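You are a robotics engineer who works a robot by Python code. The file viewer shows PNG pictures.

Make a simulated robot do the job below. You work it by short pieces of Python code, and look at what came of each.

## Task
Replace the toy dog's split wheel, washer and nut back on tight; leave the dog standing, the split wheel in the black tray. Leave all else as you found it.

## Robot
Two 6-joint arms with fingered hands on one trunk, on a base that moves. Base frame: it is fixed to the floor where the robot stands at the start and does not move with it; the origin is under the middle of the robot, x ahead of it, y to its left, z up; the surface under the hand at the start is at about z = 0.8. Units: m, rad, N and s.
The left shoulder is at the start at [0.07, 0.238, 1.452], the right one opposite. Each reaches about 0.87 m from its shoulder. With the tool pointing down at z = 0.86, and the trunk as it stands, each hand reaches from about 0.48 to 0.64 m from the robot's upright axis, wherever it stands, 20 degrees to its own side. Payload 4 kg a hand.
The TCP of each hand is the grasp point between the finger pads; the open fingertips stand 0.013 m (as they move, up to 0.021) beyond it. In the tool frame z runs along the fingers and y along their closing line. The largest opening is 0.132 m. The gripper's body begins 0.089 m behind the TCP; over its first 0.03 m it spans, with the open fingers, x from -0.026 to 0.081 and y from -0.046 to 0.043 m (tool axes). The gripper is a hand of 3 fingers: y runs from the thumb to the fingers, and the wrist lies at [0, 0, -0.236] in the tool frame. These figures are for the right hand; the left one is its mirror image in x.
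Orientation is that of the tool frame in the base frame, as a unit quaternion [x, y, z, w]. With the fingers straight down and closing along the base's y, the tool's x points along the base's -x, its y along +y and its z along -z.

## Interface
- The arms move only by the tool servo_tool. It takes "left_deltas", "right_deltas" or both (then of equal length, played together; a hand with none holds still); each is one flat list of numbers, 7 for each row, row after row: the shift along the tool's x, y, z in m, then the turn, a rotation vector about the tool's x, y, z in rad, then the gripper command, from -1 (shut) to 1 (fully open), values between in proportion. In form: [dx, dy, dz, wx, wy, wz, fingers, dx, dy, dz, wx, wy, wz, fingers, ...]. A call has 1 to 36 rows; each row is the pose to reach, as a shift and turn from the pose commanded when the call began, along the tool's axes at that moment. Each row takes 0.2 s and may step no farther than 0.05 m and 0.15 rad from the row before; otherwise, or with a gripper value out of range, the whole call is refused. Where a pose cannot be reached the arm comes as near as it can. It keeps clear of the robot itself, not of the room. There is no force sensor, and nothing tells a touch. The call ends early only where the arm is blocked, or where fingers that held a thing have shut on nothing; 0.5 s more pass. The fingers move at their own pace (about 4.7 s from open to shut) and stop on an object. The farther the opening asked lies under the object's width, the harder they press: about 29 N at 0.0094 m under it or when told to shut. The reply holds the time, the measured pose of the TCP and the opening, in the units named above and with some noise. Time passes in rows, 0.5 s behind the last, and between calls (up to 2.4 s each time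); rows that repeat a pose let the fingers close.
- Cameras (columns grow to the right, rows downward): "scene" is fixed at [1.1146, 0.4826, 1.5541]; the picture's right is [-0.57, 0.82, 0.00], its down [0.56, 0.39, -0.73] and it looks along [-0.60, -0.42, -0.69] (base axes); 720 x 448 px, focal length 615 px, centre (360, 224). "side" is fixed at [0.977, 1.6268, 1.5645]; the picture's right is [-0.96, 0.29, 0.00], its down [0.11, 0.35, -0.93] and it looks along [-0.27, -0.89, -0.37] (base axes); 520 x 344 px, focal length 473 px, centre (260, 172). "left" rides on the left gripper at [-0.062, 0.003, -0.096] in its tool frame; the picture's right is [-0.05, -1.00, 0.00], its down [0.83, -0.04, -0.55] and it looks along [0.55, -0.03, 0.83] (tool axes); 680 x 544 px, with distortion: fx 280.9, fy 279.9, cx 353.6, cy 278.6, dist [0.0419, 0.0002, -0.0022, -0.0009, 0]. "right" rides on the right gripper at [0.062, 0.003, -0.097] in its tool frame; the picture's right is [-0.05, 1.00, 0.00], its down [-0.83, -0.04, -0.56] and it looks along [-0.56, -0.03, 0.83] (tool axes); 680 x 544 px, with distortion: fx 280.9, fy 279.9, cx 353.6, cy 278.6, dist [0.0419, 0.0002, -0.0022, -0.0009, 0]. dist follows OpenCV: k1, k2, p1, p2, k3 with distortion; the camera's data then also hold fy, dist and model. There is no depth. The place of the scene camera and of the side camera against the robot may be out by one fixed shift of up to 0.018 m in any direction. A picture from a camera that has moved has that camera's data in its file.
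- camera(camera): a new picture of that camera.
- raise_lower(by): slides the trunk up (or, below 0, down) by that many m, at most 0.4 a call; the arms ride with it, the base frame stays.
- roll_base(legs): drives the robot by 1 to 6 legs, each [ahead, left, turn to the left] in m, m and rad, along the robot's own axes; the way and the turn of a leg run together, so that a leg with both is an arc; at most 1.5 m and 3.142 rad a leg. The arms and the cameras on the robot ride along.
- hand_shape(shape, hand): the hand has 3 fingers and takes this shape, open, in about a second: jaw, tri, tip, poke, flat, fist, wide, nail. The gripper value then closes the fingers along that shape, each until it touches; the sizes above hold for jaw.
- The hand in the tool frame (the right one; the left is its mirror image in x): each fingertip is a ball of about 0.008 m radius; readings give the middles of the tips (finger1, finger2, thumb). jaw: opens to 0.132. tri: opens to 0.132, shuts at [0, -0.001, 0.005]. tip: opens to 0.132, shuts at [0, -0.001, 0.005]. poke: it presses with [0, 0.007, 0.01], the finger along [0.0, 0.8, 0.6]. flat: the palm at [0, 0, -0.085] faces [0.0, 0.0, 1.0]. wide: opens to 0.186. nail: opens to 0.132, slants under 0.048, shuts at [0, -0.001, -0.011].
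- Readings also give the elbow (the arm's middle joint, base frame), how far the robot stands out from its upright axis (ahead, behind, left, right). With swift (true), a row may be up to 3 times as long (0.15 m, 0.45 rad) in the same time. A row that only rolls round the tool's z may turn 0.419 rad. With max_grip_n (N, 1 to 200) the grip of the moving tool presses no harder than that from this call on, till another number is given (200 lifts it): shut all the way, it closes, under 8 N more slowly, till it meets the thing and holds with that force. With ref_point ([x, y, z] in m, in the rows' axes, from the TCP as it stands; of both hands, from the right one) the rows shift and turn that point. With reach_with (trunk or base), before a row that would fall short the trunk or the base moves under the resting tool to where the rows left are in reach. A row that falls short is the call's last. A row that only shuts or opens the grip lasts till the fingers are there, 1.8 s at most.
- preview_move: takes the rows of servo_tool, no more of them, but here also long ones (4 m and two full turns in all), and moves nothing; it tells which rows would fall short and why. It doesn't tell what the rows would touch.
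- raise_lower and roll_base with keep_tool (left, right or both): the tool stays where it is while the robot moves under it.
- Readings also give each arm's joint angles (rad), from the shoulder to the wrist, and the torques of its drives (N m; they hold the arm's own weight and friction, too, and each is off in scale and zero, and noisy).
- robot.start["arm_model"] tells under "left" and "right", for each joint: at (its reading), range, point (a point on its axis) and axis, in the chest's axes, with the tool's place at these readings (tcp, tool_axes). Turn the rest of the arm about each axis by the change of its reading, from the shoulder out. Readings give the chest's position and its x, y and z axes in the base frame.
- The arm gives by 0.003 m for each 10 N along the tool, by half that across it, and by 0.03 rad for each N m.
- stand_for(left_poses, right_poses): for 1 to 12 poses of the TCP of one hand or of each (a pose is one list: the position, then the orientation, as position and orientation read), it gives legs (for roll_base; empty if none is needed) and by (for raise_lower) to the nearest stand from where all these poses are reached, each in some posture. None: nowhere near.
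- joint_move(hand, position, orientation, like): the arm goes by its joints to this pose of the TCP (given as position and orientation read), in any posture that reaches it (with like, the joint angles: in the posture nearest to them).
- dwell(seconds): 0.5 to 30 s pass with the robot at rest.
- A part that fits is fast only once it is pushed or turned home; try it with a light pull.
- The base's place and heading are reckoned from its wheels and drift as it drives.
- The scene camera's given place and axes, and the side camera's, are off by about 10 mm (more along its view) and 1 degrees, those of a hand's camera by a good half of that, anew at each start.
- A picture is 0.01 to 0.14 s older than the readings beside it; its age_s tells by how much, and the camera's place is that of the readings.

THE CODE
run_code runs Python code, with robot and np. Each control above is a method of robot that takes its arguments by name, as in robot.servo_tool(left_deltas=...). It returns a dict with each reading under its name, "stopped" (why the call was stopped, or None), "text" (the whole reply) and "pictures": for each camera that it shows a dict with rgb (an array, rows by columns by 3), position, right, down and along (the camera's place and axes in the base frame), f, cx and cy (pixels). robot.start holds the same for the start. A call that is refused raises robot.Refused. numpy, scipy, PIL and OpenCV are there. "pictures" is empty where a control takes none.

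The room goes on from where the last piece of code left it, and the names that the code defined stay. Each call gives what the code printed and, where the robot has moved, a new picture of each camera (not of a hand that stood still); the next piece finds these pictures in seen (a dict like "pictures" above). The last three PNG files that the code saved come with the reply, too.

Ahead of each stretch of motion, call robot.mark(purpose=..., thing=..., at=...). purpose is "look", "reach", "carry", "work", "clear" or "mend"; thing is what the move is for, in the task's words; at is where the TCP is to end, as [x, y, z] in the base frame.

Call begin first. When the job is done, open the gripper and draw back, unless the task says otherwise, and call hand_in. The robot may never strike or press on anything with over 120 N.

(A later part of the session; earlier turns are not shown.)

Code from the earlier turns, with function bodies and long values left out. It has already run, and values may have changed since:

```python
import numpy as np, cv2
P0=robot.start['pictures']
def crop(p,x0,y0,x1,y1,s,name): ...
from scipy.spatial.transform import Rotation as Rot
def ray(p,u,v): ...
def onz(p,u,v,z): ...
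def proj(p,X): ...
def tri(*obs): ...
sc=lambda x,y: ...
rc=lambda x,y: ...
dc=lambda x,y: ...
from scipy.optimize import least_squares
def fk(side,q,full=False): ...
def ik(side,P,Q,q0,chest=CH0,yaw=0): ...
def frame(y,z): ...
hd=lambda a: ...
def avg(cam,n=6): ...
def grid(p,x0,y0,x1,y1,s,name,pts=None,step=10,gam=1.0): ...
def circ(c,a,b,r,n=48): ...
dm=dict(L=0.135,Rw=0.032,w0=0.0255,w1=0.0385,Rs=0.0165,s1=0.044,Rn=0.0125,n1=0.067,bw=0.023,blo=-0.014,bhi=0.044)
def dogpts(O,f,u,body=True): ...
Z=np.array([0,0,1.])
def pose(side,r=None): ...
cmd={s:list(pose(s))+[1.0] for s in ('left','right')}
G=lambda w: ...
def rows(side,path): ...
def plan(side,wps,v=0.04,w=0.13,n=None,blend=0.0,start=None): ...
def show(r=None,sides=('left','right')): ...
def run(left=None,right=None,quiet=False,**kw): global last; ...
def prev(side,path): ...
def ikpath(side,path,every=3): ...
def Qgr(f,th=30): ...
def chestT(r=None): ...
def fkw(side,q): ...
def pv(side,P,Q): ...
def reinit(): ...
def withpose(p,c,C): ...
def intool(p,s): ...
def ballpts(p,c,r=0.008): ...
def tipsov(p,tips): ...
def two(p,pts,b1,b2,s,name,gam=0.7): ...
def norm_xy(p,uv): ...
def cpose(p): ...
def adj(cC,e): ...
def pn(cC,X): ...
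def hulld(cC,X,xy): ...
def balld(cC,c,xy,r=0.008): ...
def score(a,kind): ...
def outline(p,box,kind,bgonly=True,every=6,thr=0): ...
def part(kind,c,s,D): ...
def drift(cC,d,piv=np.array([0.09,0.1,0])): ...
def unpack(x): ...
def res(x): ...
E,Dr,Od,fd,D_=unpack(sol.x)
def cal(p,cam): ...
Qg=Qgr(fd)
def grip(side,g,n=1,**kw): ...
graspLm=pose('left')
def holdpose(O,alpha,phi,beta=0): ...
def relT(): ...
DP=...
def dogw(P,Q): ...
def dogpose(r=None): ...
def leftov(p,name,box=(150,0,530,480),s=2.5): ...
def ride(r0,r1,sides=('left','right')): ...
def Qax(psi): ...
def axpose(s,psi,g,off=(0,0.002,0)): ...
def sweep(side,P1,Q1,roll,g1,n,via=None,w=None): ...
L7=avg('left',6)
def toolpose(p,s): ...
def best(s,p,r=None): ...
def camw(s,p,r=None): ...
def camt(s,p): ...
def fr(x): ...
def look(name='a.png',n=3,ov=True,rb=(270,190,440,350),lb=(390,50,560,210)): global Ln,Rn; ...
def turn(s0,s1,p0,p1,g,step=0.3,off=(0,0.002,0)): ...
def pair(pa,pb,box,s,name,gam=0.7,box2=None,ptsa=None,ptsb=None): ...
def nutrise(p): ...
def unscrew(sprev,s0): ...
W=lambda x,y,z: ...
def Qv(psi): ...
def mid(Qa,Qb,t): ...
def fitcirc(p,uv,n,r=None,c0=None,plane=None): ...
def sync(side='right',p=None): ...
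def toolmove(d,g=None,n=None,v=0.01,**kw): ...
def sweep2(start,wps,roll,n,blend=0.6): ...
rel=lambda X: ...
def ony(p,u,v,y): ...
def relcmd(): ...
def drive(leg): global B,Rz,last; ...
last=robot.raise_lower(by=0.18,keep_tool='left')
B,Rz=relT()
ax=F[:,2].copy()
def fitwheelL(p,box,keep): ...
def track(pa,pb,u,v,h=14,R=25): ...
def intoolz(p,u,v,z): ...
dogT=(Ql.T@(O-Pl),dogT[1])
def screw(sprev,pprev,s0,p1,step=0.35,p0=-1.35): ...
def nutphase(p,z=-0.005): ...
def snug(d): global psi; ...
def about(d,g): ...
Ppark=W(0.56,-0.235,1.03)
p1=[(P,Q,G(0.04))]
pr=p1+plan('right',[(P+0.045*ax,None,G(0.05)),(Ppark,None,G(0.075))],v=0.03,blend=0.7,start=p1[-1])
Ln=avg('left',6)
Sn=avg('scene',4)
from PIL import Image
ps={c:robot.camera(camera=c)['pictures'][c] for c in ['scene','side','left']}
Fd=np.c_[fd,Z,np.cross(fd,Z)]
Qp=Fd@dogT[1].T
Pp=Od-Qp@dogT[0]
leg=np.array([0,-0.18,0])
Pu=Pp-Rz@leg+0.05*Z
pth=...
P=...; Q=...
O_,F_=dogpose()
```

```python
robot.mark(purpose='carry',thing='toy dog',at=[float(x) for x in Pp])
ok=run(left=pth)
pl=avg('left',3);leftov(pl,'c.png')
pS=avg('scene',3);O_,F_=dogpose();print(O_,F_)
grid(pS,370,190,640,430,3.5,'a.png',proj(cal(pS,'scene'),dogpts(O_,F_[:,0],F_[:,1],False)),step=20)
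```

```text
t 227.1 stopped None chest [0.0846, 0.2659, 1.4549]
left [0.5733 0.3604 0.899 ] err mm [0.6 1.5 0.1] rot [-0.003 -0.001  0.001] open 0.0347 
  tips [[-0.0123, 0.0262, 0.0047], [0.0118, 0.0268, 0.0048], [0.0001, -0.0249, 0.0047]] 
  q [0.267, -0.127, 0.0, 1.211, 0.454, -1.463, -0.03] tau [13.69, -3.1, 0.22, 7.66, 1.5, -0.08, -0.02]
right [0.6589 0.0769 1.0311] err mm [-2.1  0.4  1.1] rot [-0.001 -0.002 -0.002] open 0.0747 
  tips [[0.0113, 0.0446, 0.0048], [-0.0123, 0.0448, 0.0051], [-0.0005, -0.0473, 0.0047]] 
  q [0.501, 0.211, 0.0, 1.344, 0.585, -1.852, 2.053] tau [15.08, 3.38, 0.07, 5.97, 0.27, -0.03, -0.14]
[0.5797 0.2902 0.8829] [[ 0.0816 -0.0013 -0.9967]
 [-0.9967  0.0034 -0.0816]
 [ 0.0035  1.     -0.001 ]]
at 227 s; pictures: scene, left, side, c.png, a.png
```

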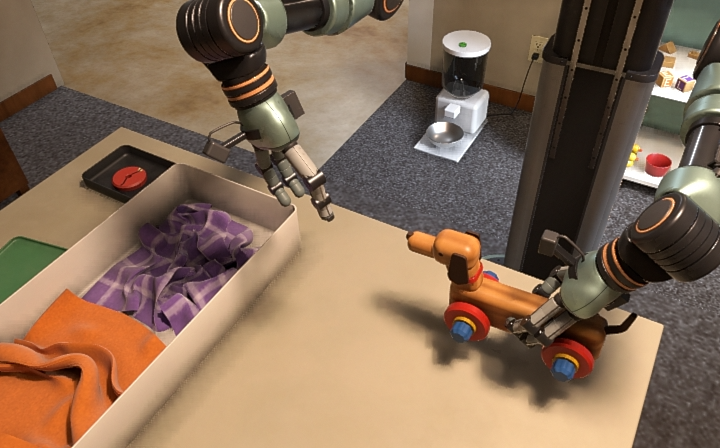

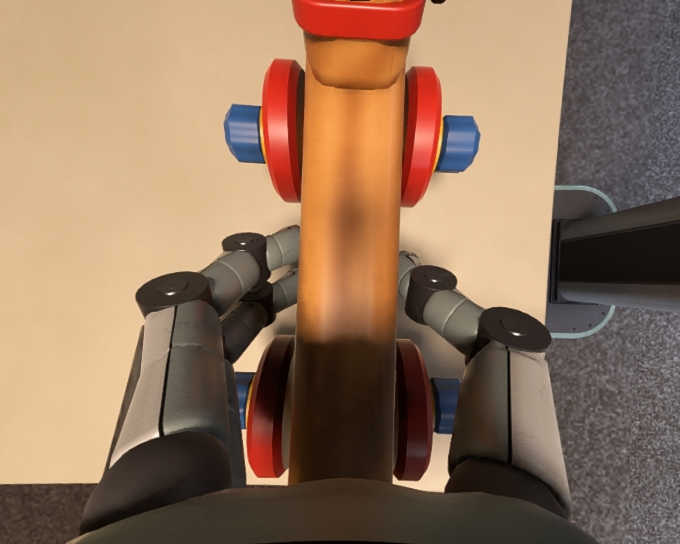

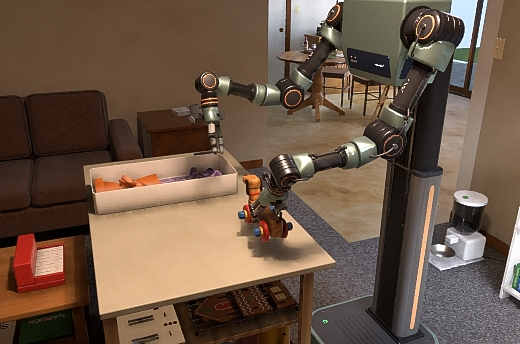

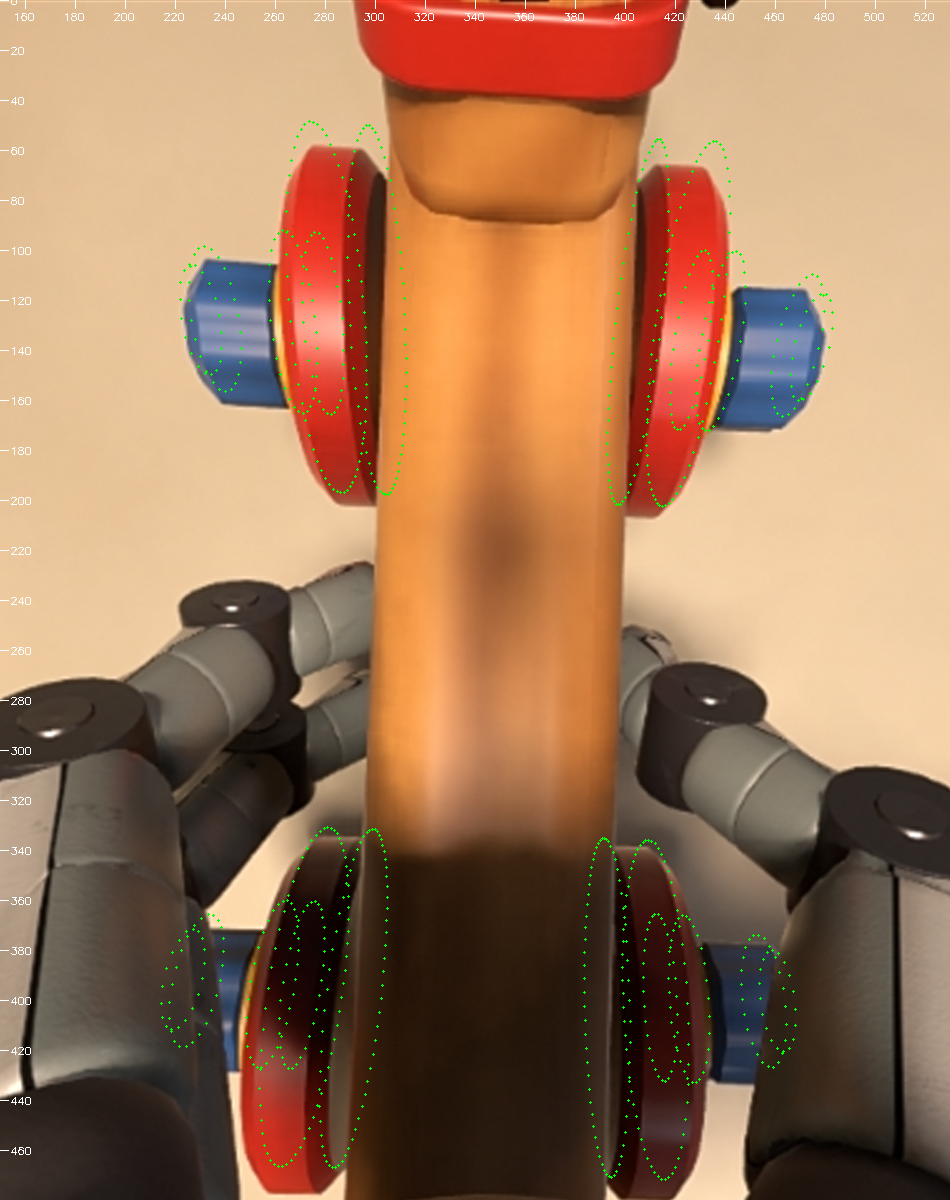

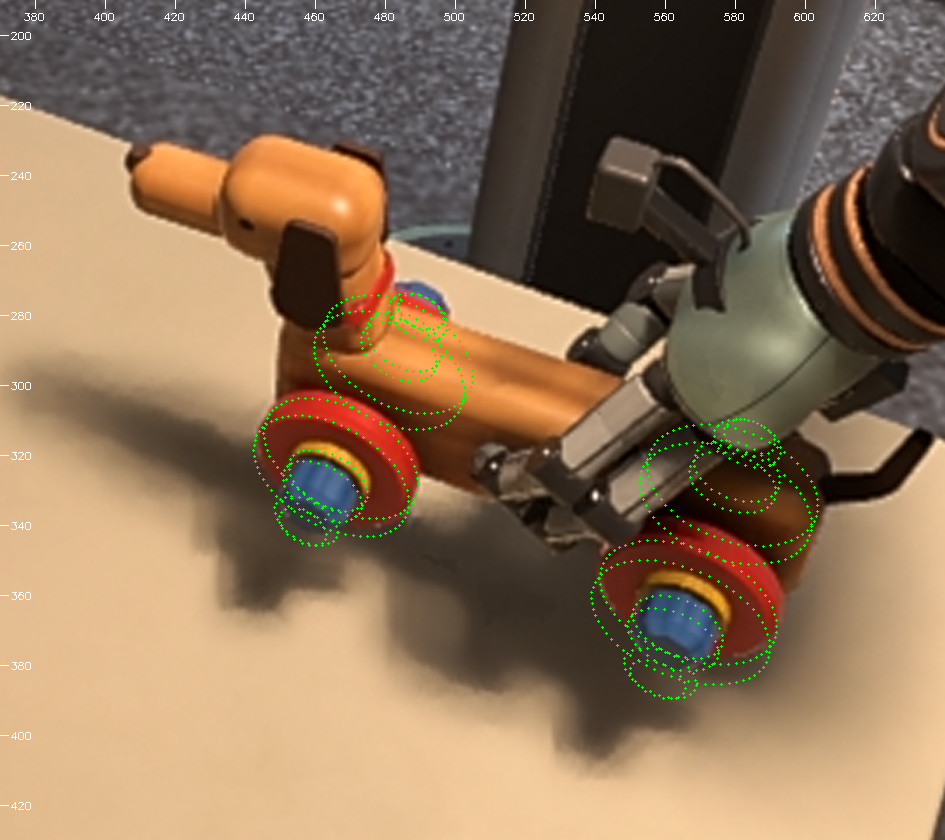

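```python
drive([0,-0.178,0])
pl=avg('left',4);leftov(pl,'c.png',box=(190,30,510,500),s=3)
pS=avg('scene',3);O_,F_=dogpose();print(O_,F_)
grid(pS,270,160,540,400,3.5,'a.png',proj(cal(pS,'scene'),dogpts(O_,F_[:,0],F_[:,1],False)),step=20)
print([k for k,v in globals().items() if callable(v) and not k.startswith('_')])
```

```text
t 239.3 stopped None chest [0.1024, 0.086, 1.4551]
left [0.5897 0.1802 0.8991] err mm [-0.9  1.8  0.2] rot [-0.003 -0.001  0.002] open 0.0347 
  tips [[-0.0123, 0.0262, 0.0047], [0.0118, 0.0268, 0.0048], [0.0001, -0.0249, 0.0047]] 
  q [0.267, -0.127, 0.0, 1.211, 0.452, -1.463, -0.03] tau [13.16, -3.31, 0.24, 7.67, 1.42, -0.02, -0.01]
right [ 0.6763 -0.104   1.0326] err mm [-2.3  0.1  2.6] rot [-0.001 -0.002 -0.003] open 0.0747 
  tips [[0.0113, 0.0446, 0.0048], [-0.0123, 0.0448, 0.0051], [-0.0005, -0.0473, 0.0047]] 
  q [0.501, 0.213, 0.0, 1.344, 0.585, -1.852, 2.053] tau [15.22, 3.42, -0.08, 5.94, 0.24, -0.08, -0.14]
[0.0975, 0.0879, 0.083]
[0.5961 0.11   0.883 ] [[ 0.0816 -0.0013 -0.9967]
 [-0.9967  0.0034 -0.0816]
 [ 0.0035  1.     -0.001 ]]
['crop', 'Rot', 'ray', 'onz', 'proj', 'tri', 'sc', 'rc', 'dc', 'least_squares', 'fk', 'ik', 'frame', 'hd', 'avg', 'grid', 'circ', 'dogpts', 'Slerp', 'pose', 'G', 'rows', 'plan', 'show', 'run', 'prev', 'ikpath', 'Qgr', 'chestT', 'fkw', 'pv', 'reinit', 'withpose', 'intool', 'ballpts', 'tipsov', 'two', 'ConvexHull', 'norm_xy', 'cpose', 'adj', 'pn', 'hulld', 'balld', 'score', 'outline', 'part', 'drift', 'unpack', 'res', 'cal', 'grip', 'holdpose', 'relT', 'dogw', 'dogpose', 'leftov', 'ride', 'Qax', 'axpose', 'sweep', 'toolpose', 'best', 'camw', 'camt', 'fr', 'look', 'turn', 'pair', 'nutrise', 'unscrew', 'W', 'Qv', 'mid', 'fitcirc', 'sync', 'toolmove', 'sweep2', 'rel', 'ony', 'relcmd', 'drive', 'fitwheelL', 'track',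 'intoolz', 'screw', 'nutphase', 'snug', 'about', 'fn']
at 239 s; pictures: scene, right, left, side, c.png, a.png
```

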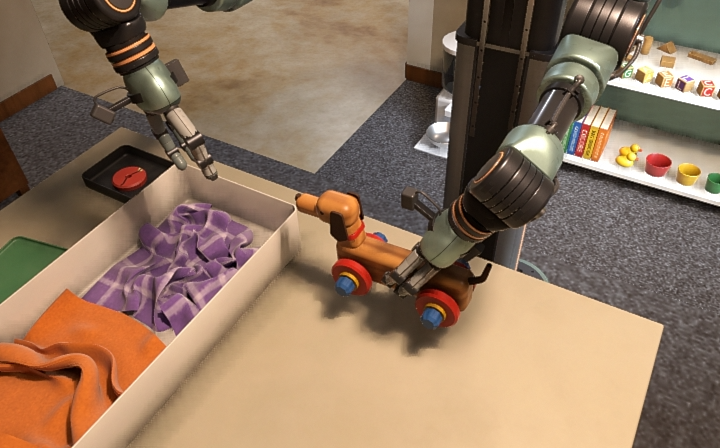

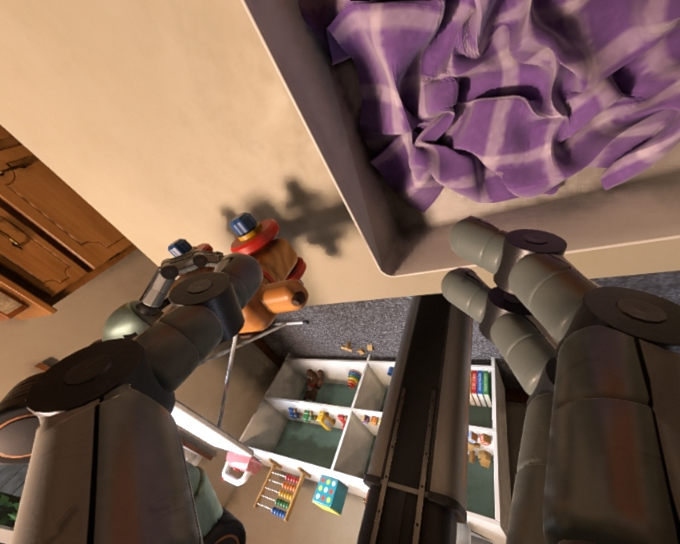

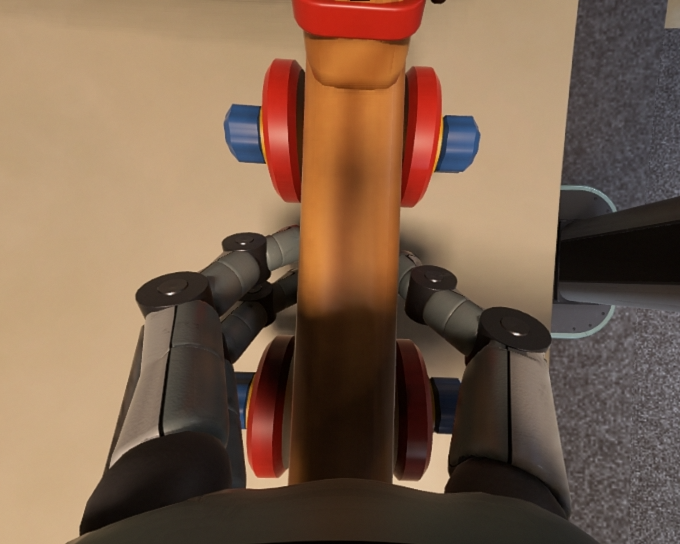

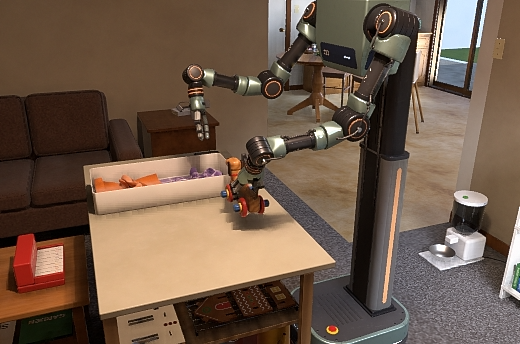

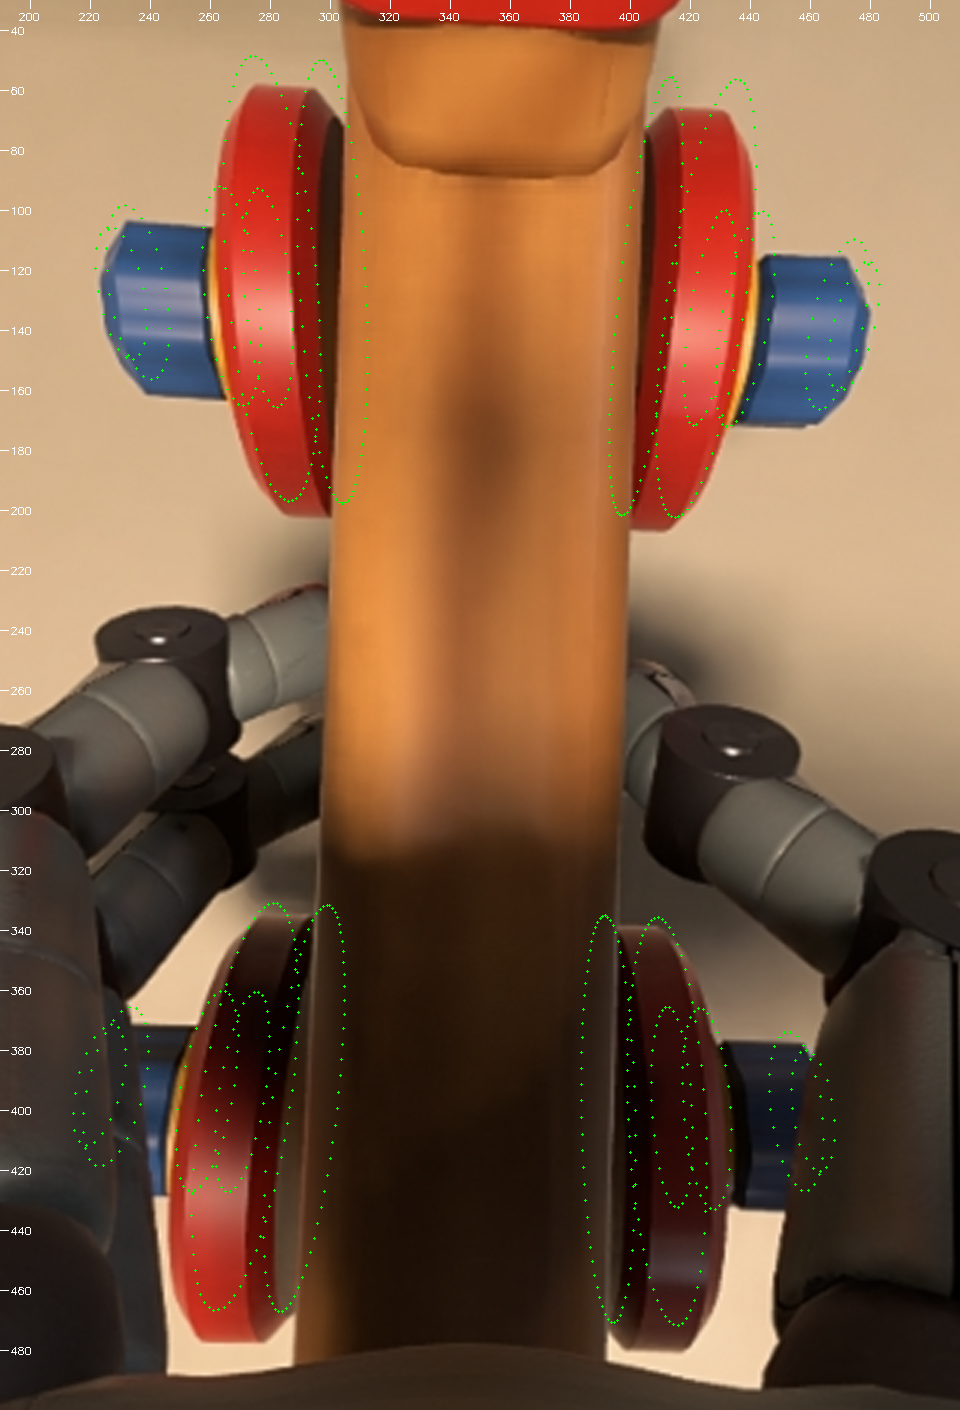

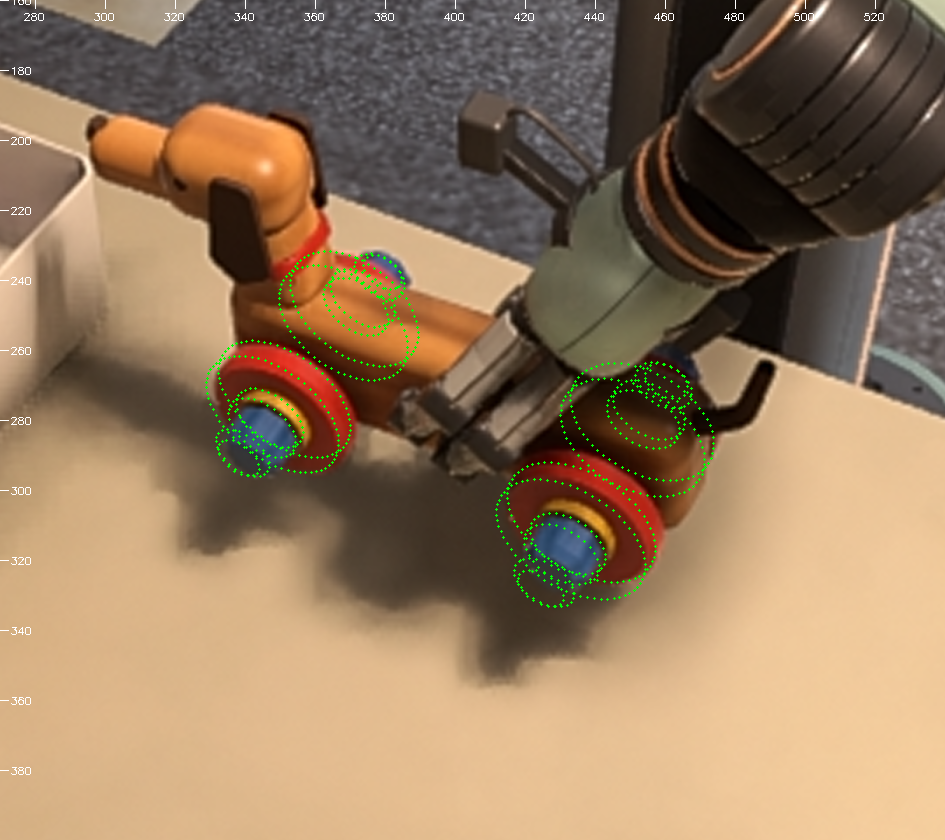

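```python
cp=cal(intool(pl,'left'),'left')
def ext(O,F,cp=cp):
    f,u,s=F.T;out=[]
    for c in (O,O-dm['L']*f):
        for sg in (-1,1):
            Pw=np.vstack([circ(c+sg*d*s,f,u,r,200) for d,r in ((dm['w0']+.002,dm['Rw']),(dm['w1']-.002,dm['Rw']))])
            uv=proj(cp,Pw)
            out+=[uv[:,1].min(),uv[:,1].max(),uv[:,0].min() if uv[:,0].mean()<350 else uv[:,0].max()]
    return np.array(out)
print(ext(*dogT).round(1))
def redext(p):
    a=np.asarray(p['rgb'],float);m=(a[...,0]>2.6*a[...,1])&(a[...,0]>25)
    return m
obs=np.array([58.5,202.5,263.5, 66,206.7,441.5, 334.7,477.5,247, 338.5,480,432.5])
def T(x): return dogT[0]+x[:3],Rot.from_rotvec(x[3:]).as_matrix()@dogT[1]
r_=least_squares(lambda x:np.r_[ext(*T(x))-obs,x[3:]*5],np.zeros(6))
print(r_.x[:3],np.degrees(r_.x[3:]),r_.fun.round(1))
dT=T(r_.x);print(dT)
Pm,Qm=pose('left')
O_,F_=Pm+Qm@dT[0],Qm@dT[1];print(O_,F_,O_-dm['L']*F_[:,0])
Qp2=Fd@dT[1].T;Pp2=Od-Qp2@dT[0];print(Pp2,np.degrees(Rot.from_matrix(Qg.T@Qp2).as_rotvec()))
print('TCP in dog frame now',-dT[0]@dT[1],' at grasp',(graspLm[0]-Od)@Fd)
grid(pl,190,30,510,500,3,'c.png',proj(cp,dogpts(dT[0],dT[1][:,0],dT[1][:,1],False)),step=20)
```

```text
[ 48.5 197.7 264.2  55.6 202.4 441.9 330.9 467.  253.7 335.1 471.7 425.4]
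[0.003  0.0004 0.0024] [-0.7274  3.8054  0.2916] [-1.2 -0.9  3.1 -0.9 -0.5 -3.1  0.4  1.1  2.6  0.2  1.6 -2.7 -0.1  0.3  0. ]
(array([-0.0475,  0.0012,  0.0542]), array([[-0.8043, -0.5941, -0.0066],
       [ 0.0082, -0.    , -1.    ],
       [ 0.5941, -0.8044,  0.0049]]))
[0.5965 0.1112 0.8794] [[ 0.0854 -0.0095 -0.9963]
 [-0.9944 -0.0638 -0.0846]
 [-0.0627  0.9979 -0.0149]] [0.5849 0.2457 0.8878]
[0.5883 0.1795 0.8479] [ 0.2593 -6.4505  0.3926]
TCP in dog frame now [-0.0704  0.0154  0.0006]  at grasp [-0.0678  0.0166 -0.0003]
at 239 s; pictures: c.png
```

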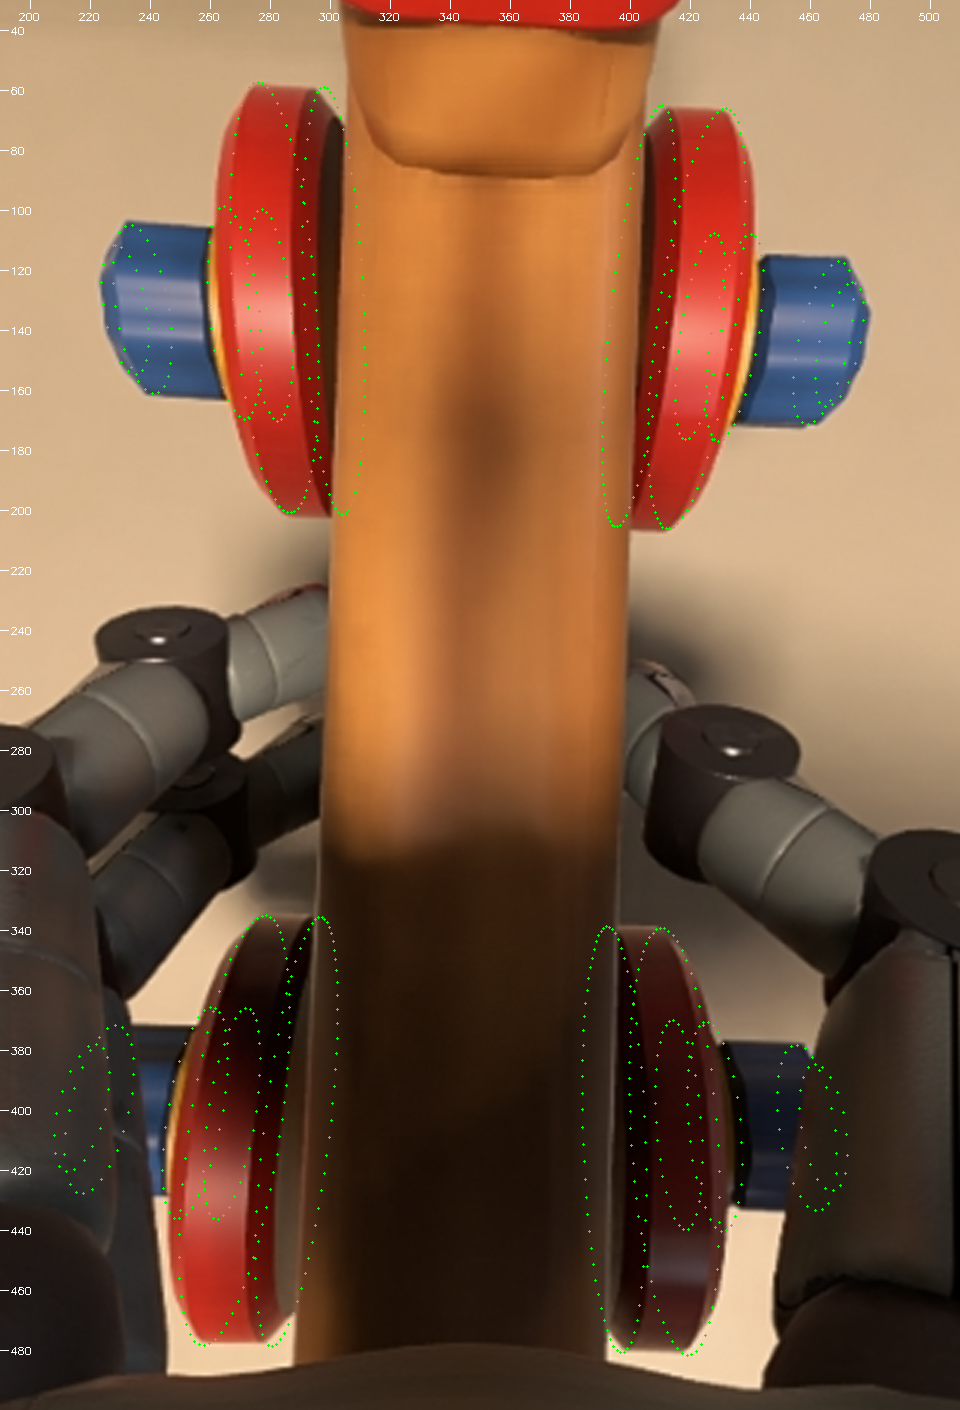

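```python
dogT=dT
Pt=np.array([0.5905,0.1775,0.8478])
pth=plan('left',[(Pt+0.012*Z,Qp2,None)],v=0.014,w=0.05)
pth=pth[:-1]+[(Pt+h*Z,Qp2,-1.0) for h in (0.011,0.006,0.003,0.001,0.0)]
print([round(p[0][2],4) for p in pth]);ikpath('left',pth,3)
robot.mark(purpose='carry',thing='toy dog',at=[float(x) for x in Pt])
ok=run(left=pth)
pl2=avg('left',4);leftov(pl2,'c.png',box=(190,30,510,500),s=2.5)
pS=avg('scene',3)
grid(pS,280,180,510,380,4,'a.png',proj(cal(P0['scene'],'scene'),dogpts(Od,fd,Z,False)),step=20)
```

```text
[np.float64(0.8924), np.float64(0.8794), np.float64(0.8663), np.float64(0.8588), np.float64(0.8538), np.float64(0.8508), np.float64(0.8488), np.float64(0.8478)]
0 [0.5906 0.1783 0.8924] [ 0.28 -0.12  0.    1.17  0.47 -1.45 -0.04] 0.0
3 [0.5905 0.1775 0.8588] [ 0.33 -0.09  0.    0.97  0.57 -1.33 -0.13] 0.0
6 [0.5905 0.1775 0.8488] [ 0.35 -0.09  0.    0.91  0.58 -1.3  -0.15] 0.0
7 [0.5905 0.1775 0.8478] [ 0.35 -0.09  0.    0.9   0.58 -1.3  -0.15] 0.0
t 241.1 stopped None chest [0.1023, 0.086, 1.4552]
left [0.5908 0.1775 0.8486] err mm [0.3 0.  0.8] rot [-0.003 -0.003 -0.   ] open 0.0347 
  tips [[-0.0123, 0.0262, 0.0047], [0.0118, 0.0268, 0.0048], [0.0001, -0.0249, 0.0047]] 
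  q [0.346, -0.087, 0.0, 0.909, 0.583, -1.29, -0.161] tau [13.58, -2.76, 0.28, 6.41, 1.26, -0.13, -0.04]
right [ 0.6761 -0.104   1.0326] err mm [-2.5  0.1  2.6] rot [-0.001 -0.002 -0.003] open 0.0747 
  tips [[0.0113, 0.0446, 0.0048], [-0.0123, 0.0448, 0.0051], [-0.0005, -0.0473, 0.0047]] 
  q [0.501, 0.213, 0.0, 1.344, 0.585, -1.852, 2.053] tau [15.51, 3.16, -0.01, 5.72, 0.28, 0.02, -0.15]
at 241 s; pictures: scene, left, side, c.png, a.png
```

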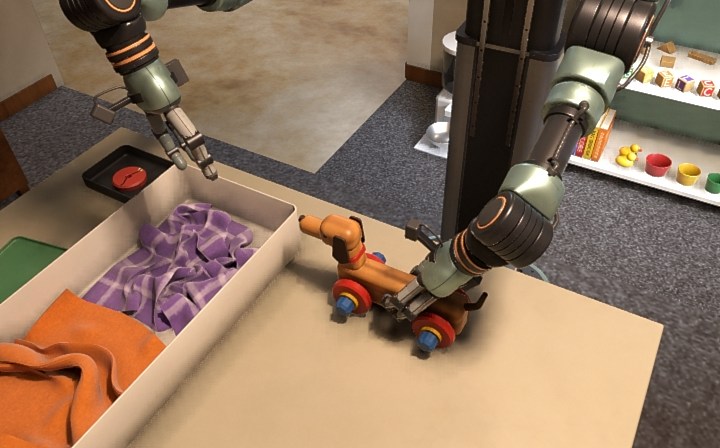

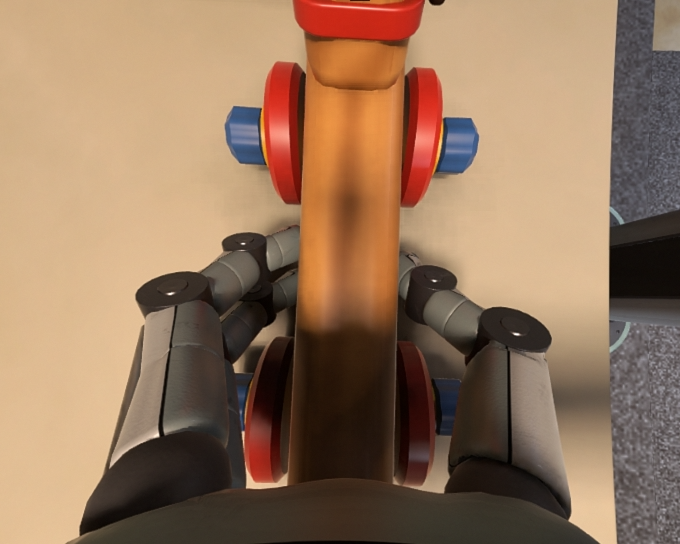

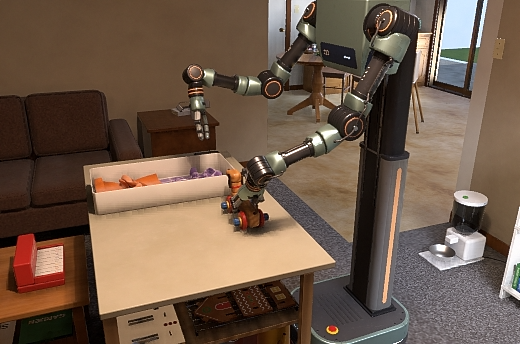

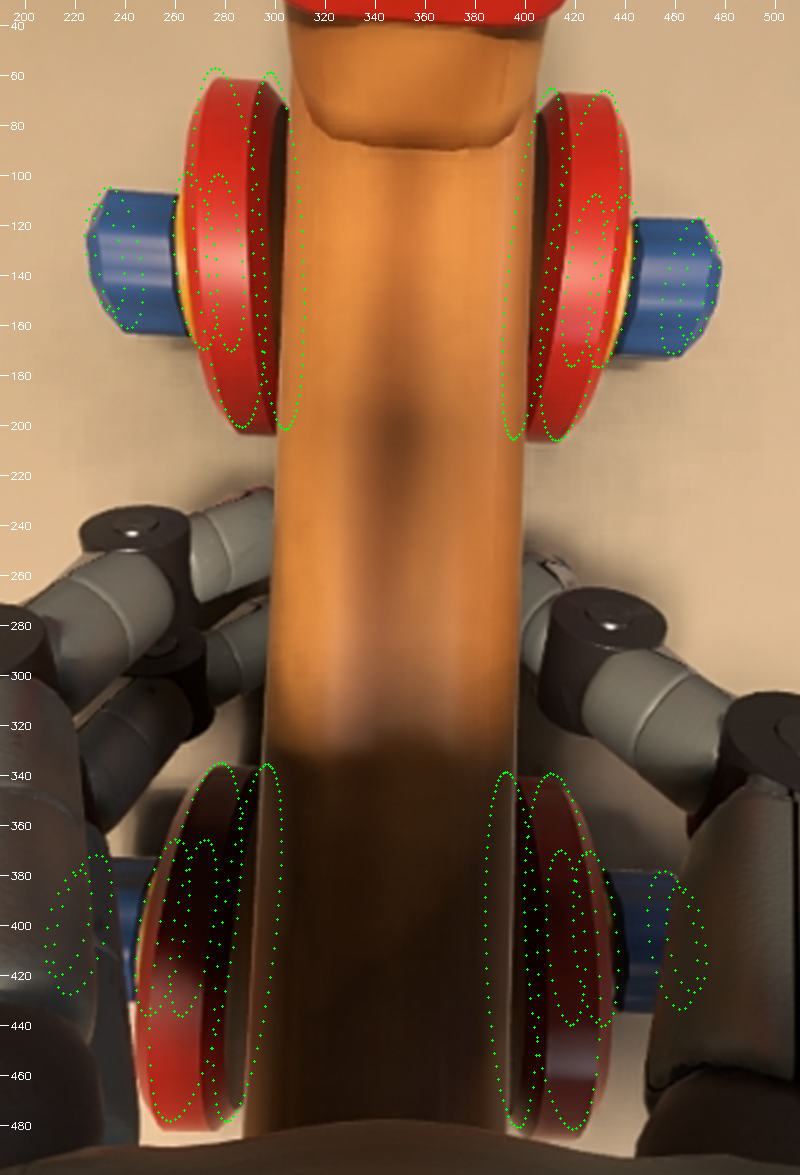

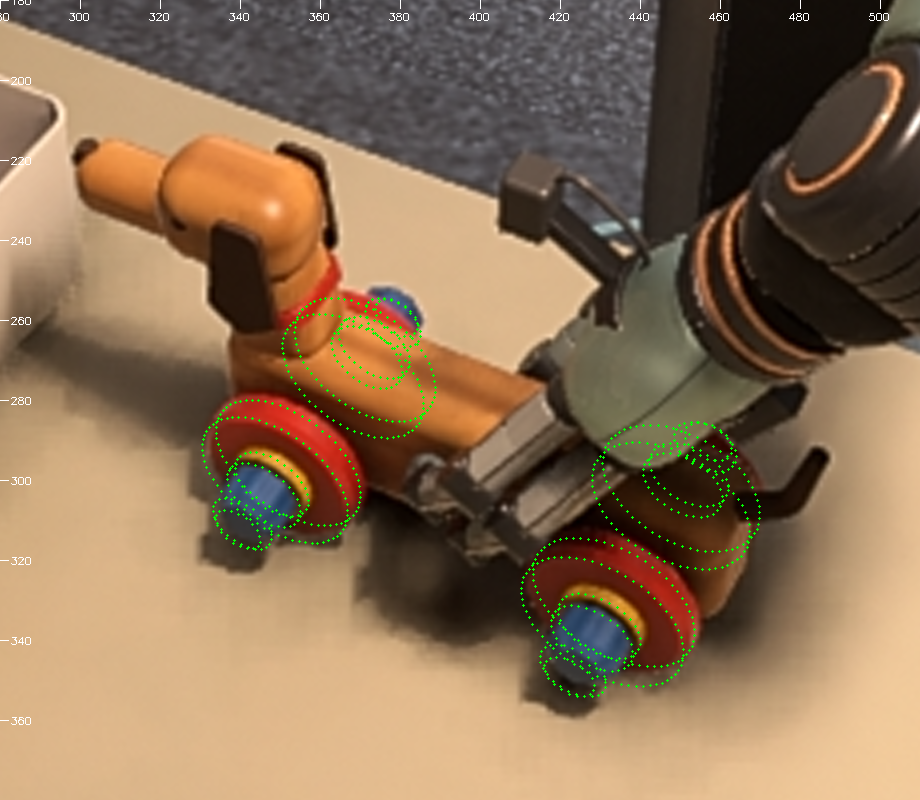

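```python
obs2=np.array([61,204,265.5, 67.3,206.5,442, 336,482.5,244.5, 340,485,434.5])
r2=least_squares(lambda x:np.r_[ext(*T(x))-obs2,x[3:]*5],np.zeros(6))
d2=T(r2.x);Pm,Qm=pose('left');O_,F_=Pm+Qm@d2[0],Qm@d2[1]
print(r2.x[:3],np.degrees(r2.x[3:]));print(O_,O_-dm['L']*F_[:,0],F_)
Pc,Qc,_=cmd['left']
g1=G(0.075)
pr=plan('left',[(Pc-0.075*Qc[:,2]+0.012*Z,None,G(0.09)),(Pc-0.13*Qc[:,2]+0.075*Z,None,1.0)],v=0.024,blend=1.0,start=[Pc,Qc,g1])
tail=np.array([0.579,0.305,0.91])
for P,Q,g in [(Pc,Qc,g1)]+pr: print(P,round(g,2),'tail in tool',(tail-P)@Q)
ikpath('left',pr,3)
```

```text
[ 0.0006 -0.0005  0.0006] [ 0.3941  1.5764 -0.1496]
[0.5966 0.1074 0.8326] [0.586  0.2423 0.8359] [[ 0.0785  0.0059 -0.9969]
 [-0.9966 -0.0242 -0.0787]
 [-0.0246  0.9997  0.004 ]]
[0.5905 0.1775 0.8478] 0.14 tail in tool [ 0.066  -0.0022 -0.1261]
[0.5901 0.1832 0.8571] 0.17 tail in tool [ 0.0669 -0.0022 -0.1152]
[0.5893 0.1947 0.8758] 0.22 tail in tool [ 0.0688 -0.0022 -0.0934]
[0.5884 0.2061 0.8944] 0.28 tail in tool [ 0.0706 -0.0022 -0.0715]
[0.5876 0.2168 0.9134] 0.34 tail in tool [ 0.0732 -0.0022 -0.0499]
[0.587  0.2255 0.9333] 0.44 tail in tool [ 0.0781 -0.0022 -0.0287]
[0.5865 0.2323 0.9541] 0.56 tail in tool [ 0.085  -0.0022 -0.008 ]
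[0.5861 0.2386 0.975 ] 0.69 tail in tool [ 0.0923 -0.0022  0.0127]
[0.5856 0.245  0.996 ] 0.81 tail in tool [ 0.0996 -0.0022  0.0333]
[0.5851 0.2514 1.0169] 0.94 tail in tool [ 0.1069 -0.0022  0.0539]
[0.5849 0.2545 1.0274] 1.0 tail in tool [ 0.1106 -0.0022  0.0642]
0 [0.5901 0.1832 0.8571] [ 0.34 -0.08  0.    0.96  0.58 -1.33 -0.14] 0.0
3 [0.5876 0.2168 0.9134] [ 0.28 -0.02  0.    1.23  0.62 -1.53 -0.04] 0.0
6 [0.5861 0.2386 0.975 ] [ 0.27  0.04  0.    1.44  0.68 -1.69  0.07] 0.0
9 [0.5849 0.2545 1.0274] [ 0.29  0.09  0.    1.57  0.75 -1.81  0.17] 0.0
at 241 s; pictures: none, as the robot has not moved
```

```python
Pd=Pc-0.0012*Z
robot.mark(purpose='clear',thing='toy dog',at=[float(x) for x in pr[-1][0]])
ok=run(left=[(Pd,Qc,-1.0),(Pd,Qc,g1)])
if ok and last['left_opening']>0.062:
    Pr_,Qr_,gr_=cmd['right']
    ok=run(left=pr,right=[(Pr_,Qr_,g) for _,_,g in pr])
pS=avg('scene',4)
grid(pS,280,180,510,380,4,'a.png',proj(cal(P0['scene'],'scene'),dogpts(Od,fd,Z,False)),step=20)
Image.fromarray(np.vstack([P0['scene']['rgb'],pS['rgb']]).astype('uint8')).resize((1080,1344)).save('b.png')
```

```text
t 242.5 stopped None chest [0.1036, 0.0854, 1.455]
left [0.5896 0.1782 0.8475] err mm [-0.9  0.7  0.9] rot [-0.003 -0.003 -0.   ] open 0.0747 
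  tips [[-0.0126, 0.0448, 0.005], [0.0118, 0.0447, 0.0048], [0.0002, -0.046, 0.0039]] 
  q [0.347, -0.087, 0.0, 0.901, 0.583, -1.286, -0.164] tau [11.85, -1.58, 0.2, 5.34, 0.58, -0.1, -0.01]
right [ 0.676  -0.104   1.0327] err mm [-2.6  0.1  2.7] rot [-0.001 -0.002 -0.003] open 0.0747 
  tips [[0.0113, 0.0446, 0.0048], [-0.0123, 0.0448, 0.0051], [-0.0005, -0.0473, 0.0047]] 
  q [0.501, 0.211, 0.0, 1.342, 0.585, -1.852, 2.051] tau [15.05, 3.67, 0.09, 5.9, 0.28, -0.05, -0.14]
t 245.6 stopped None chest [0.1034, 0.0859, 1.455]
left [0.5862 0.258  1.0277] err mm [1.3 3.5 0.3] rot [-0.003 -0.003 -0.   ] open 0.1313 
  tips [[-0.0119, 0.0739, 0.0044], [0.012, 0.0736, 0.0046], [-0.0002, -0.0761, 0.0041]] 
  q [0.283, 0.094, 0.0, 1.576, 0.754, -1.803, 0.162] tau [11.25, 0.33, 0.23, 5.92, 0.58, 0.09, -0.01]
right [ 0.6758 -0.105   1.0329] err mm [-2.8 -0.9  2.9] rot [-0.001 -0.002 -0.003] open 0.132 
  tips [[0.0116, 0.074, 0.0043], [-0.0113, 0.0743, 0.0062], [-0.0005, -0.0752, 0.0051]] 
  q [0.503, 0.213, 0.0, 1.342, 0.585, -1.852, 2.051] tau [15.58, 3.76, 0.15, 5.65, 0.36, -0.13, -0.17]
at 246 s; pictures: scene, right, left, side, a.png, b.png
```

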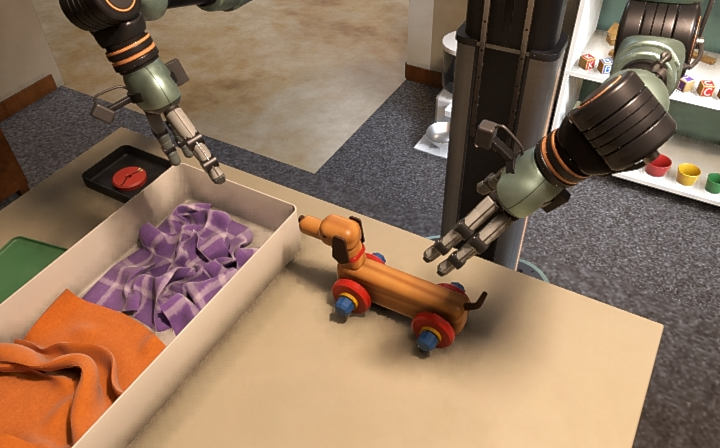

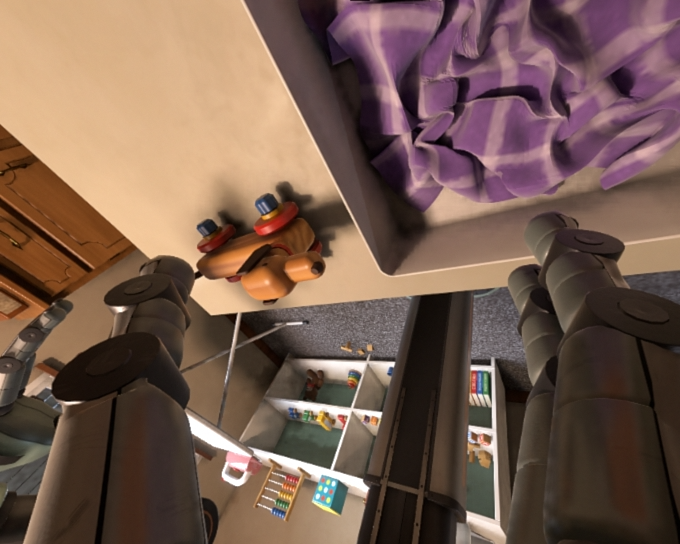

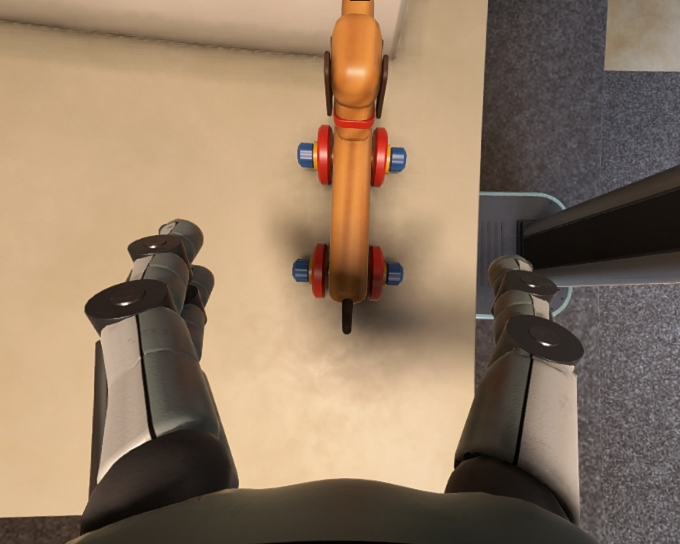

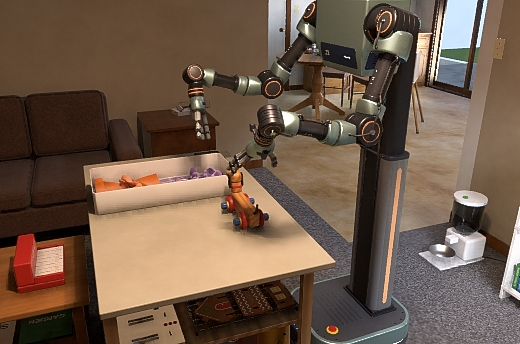

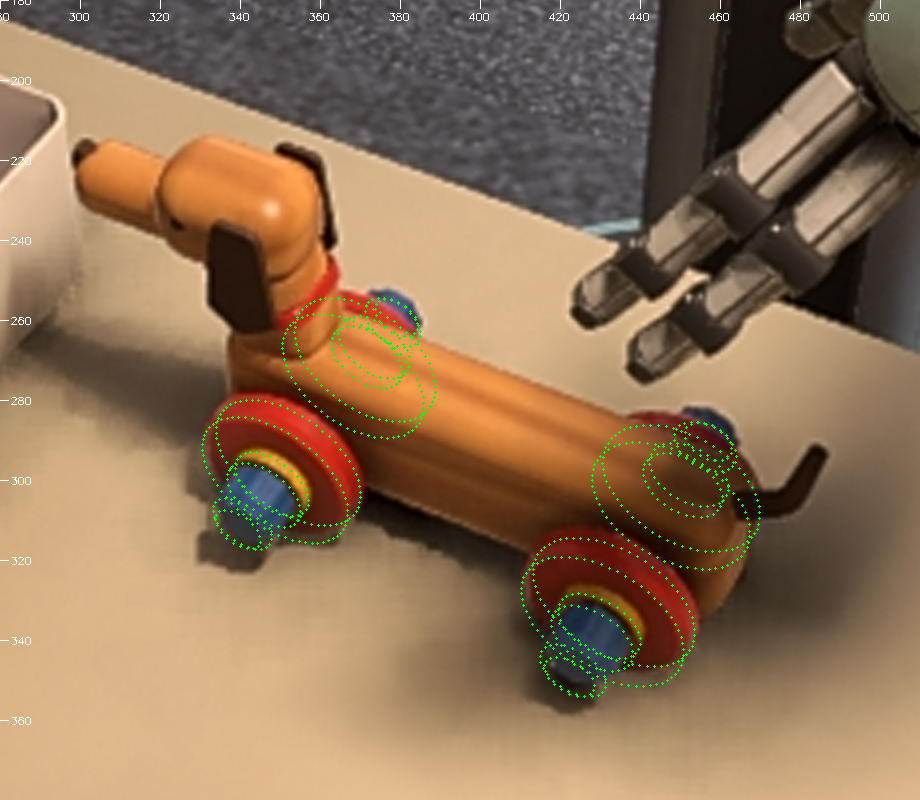

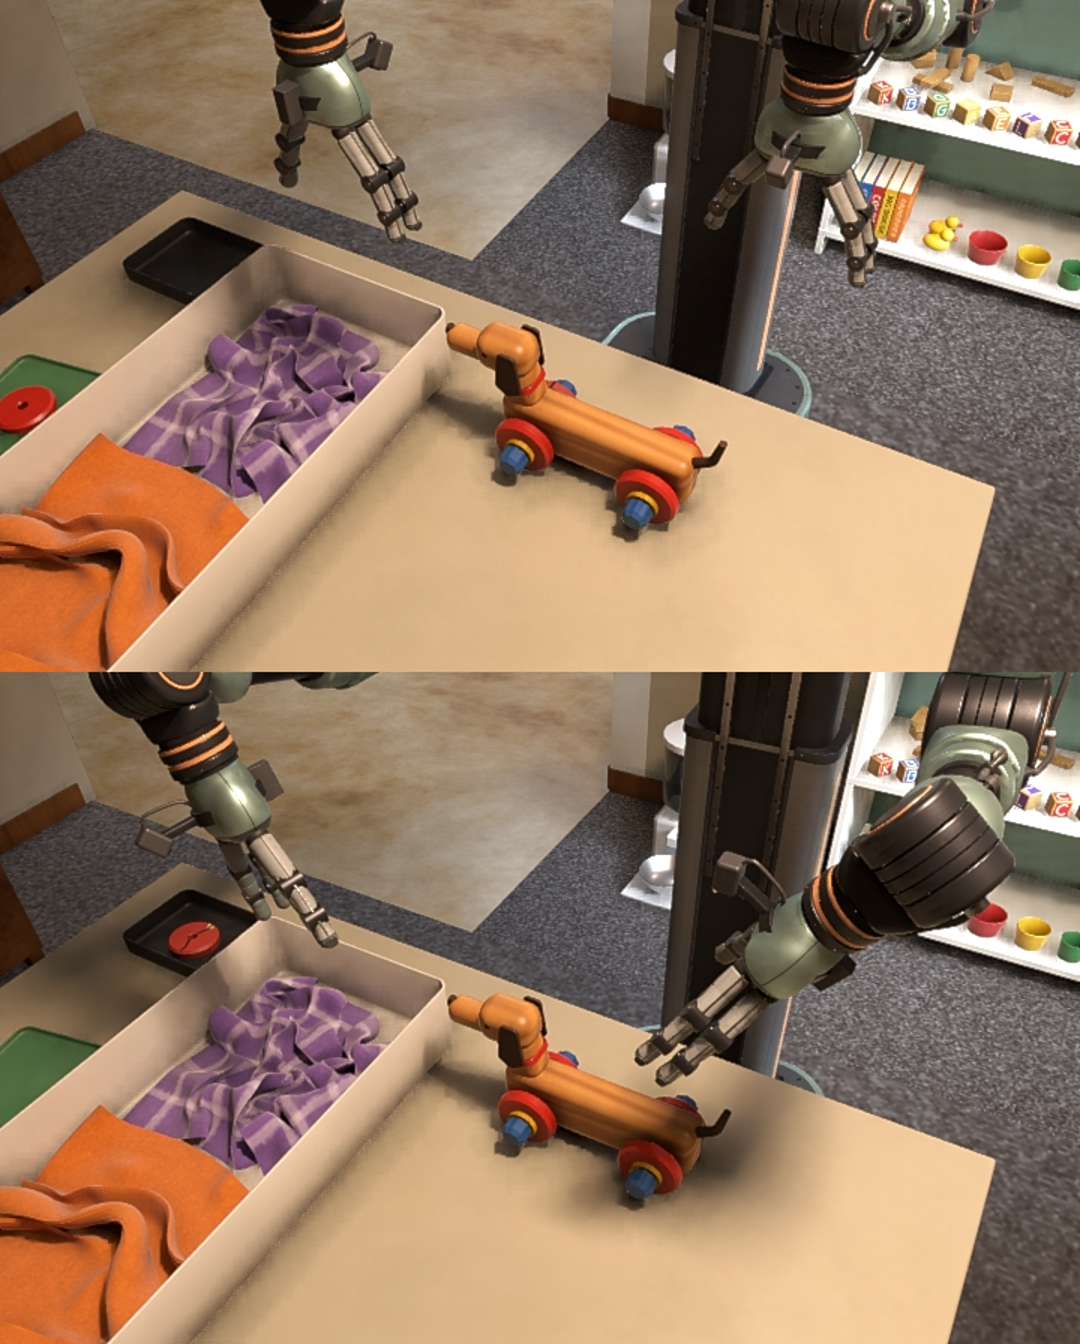

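```python
pf=avg('left',8);grid(pf,280,110,425,315,6,'a.png',step=20)
p2=avg('scene',4)
def cen(p):
    a=np.asarray(p['rgb'],float)[285:360,325:445];m=(a[...,2]>a[...,0]+20);y,x=np.nonzero(m);return np.array([x.mean()+325,y.mean()+285])
print(cen(P0['scene']),cen(pS),cen(p2))
grid(p2,70,130,200,215,6,'b.png',step=20)
```

```text
[385.6799 323.5558] [385.263  321.3233] [384.9171 321.2348]
at 246 s; pictures: a.png, b.png
```

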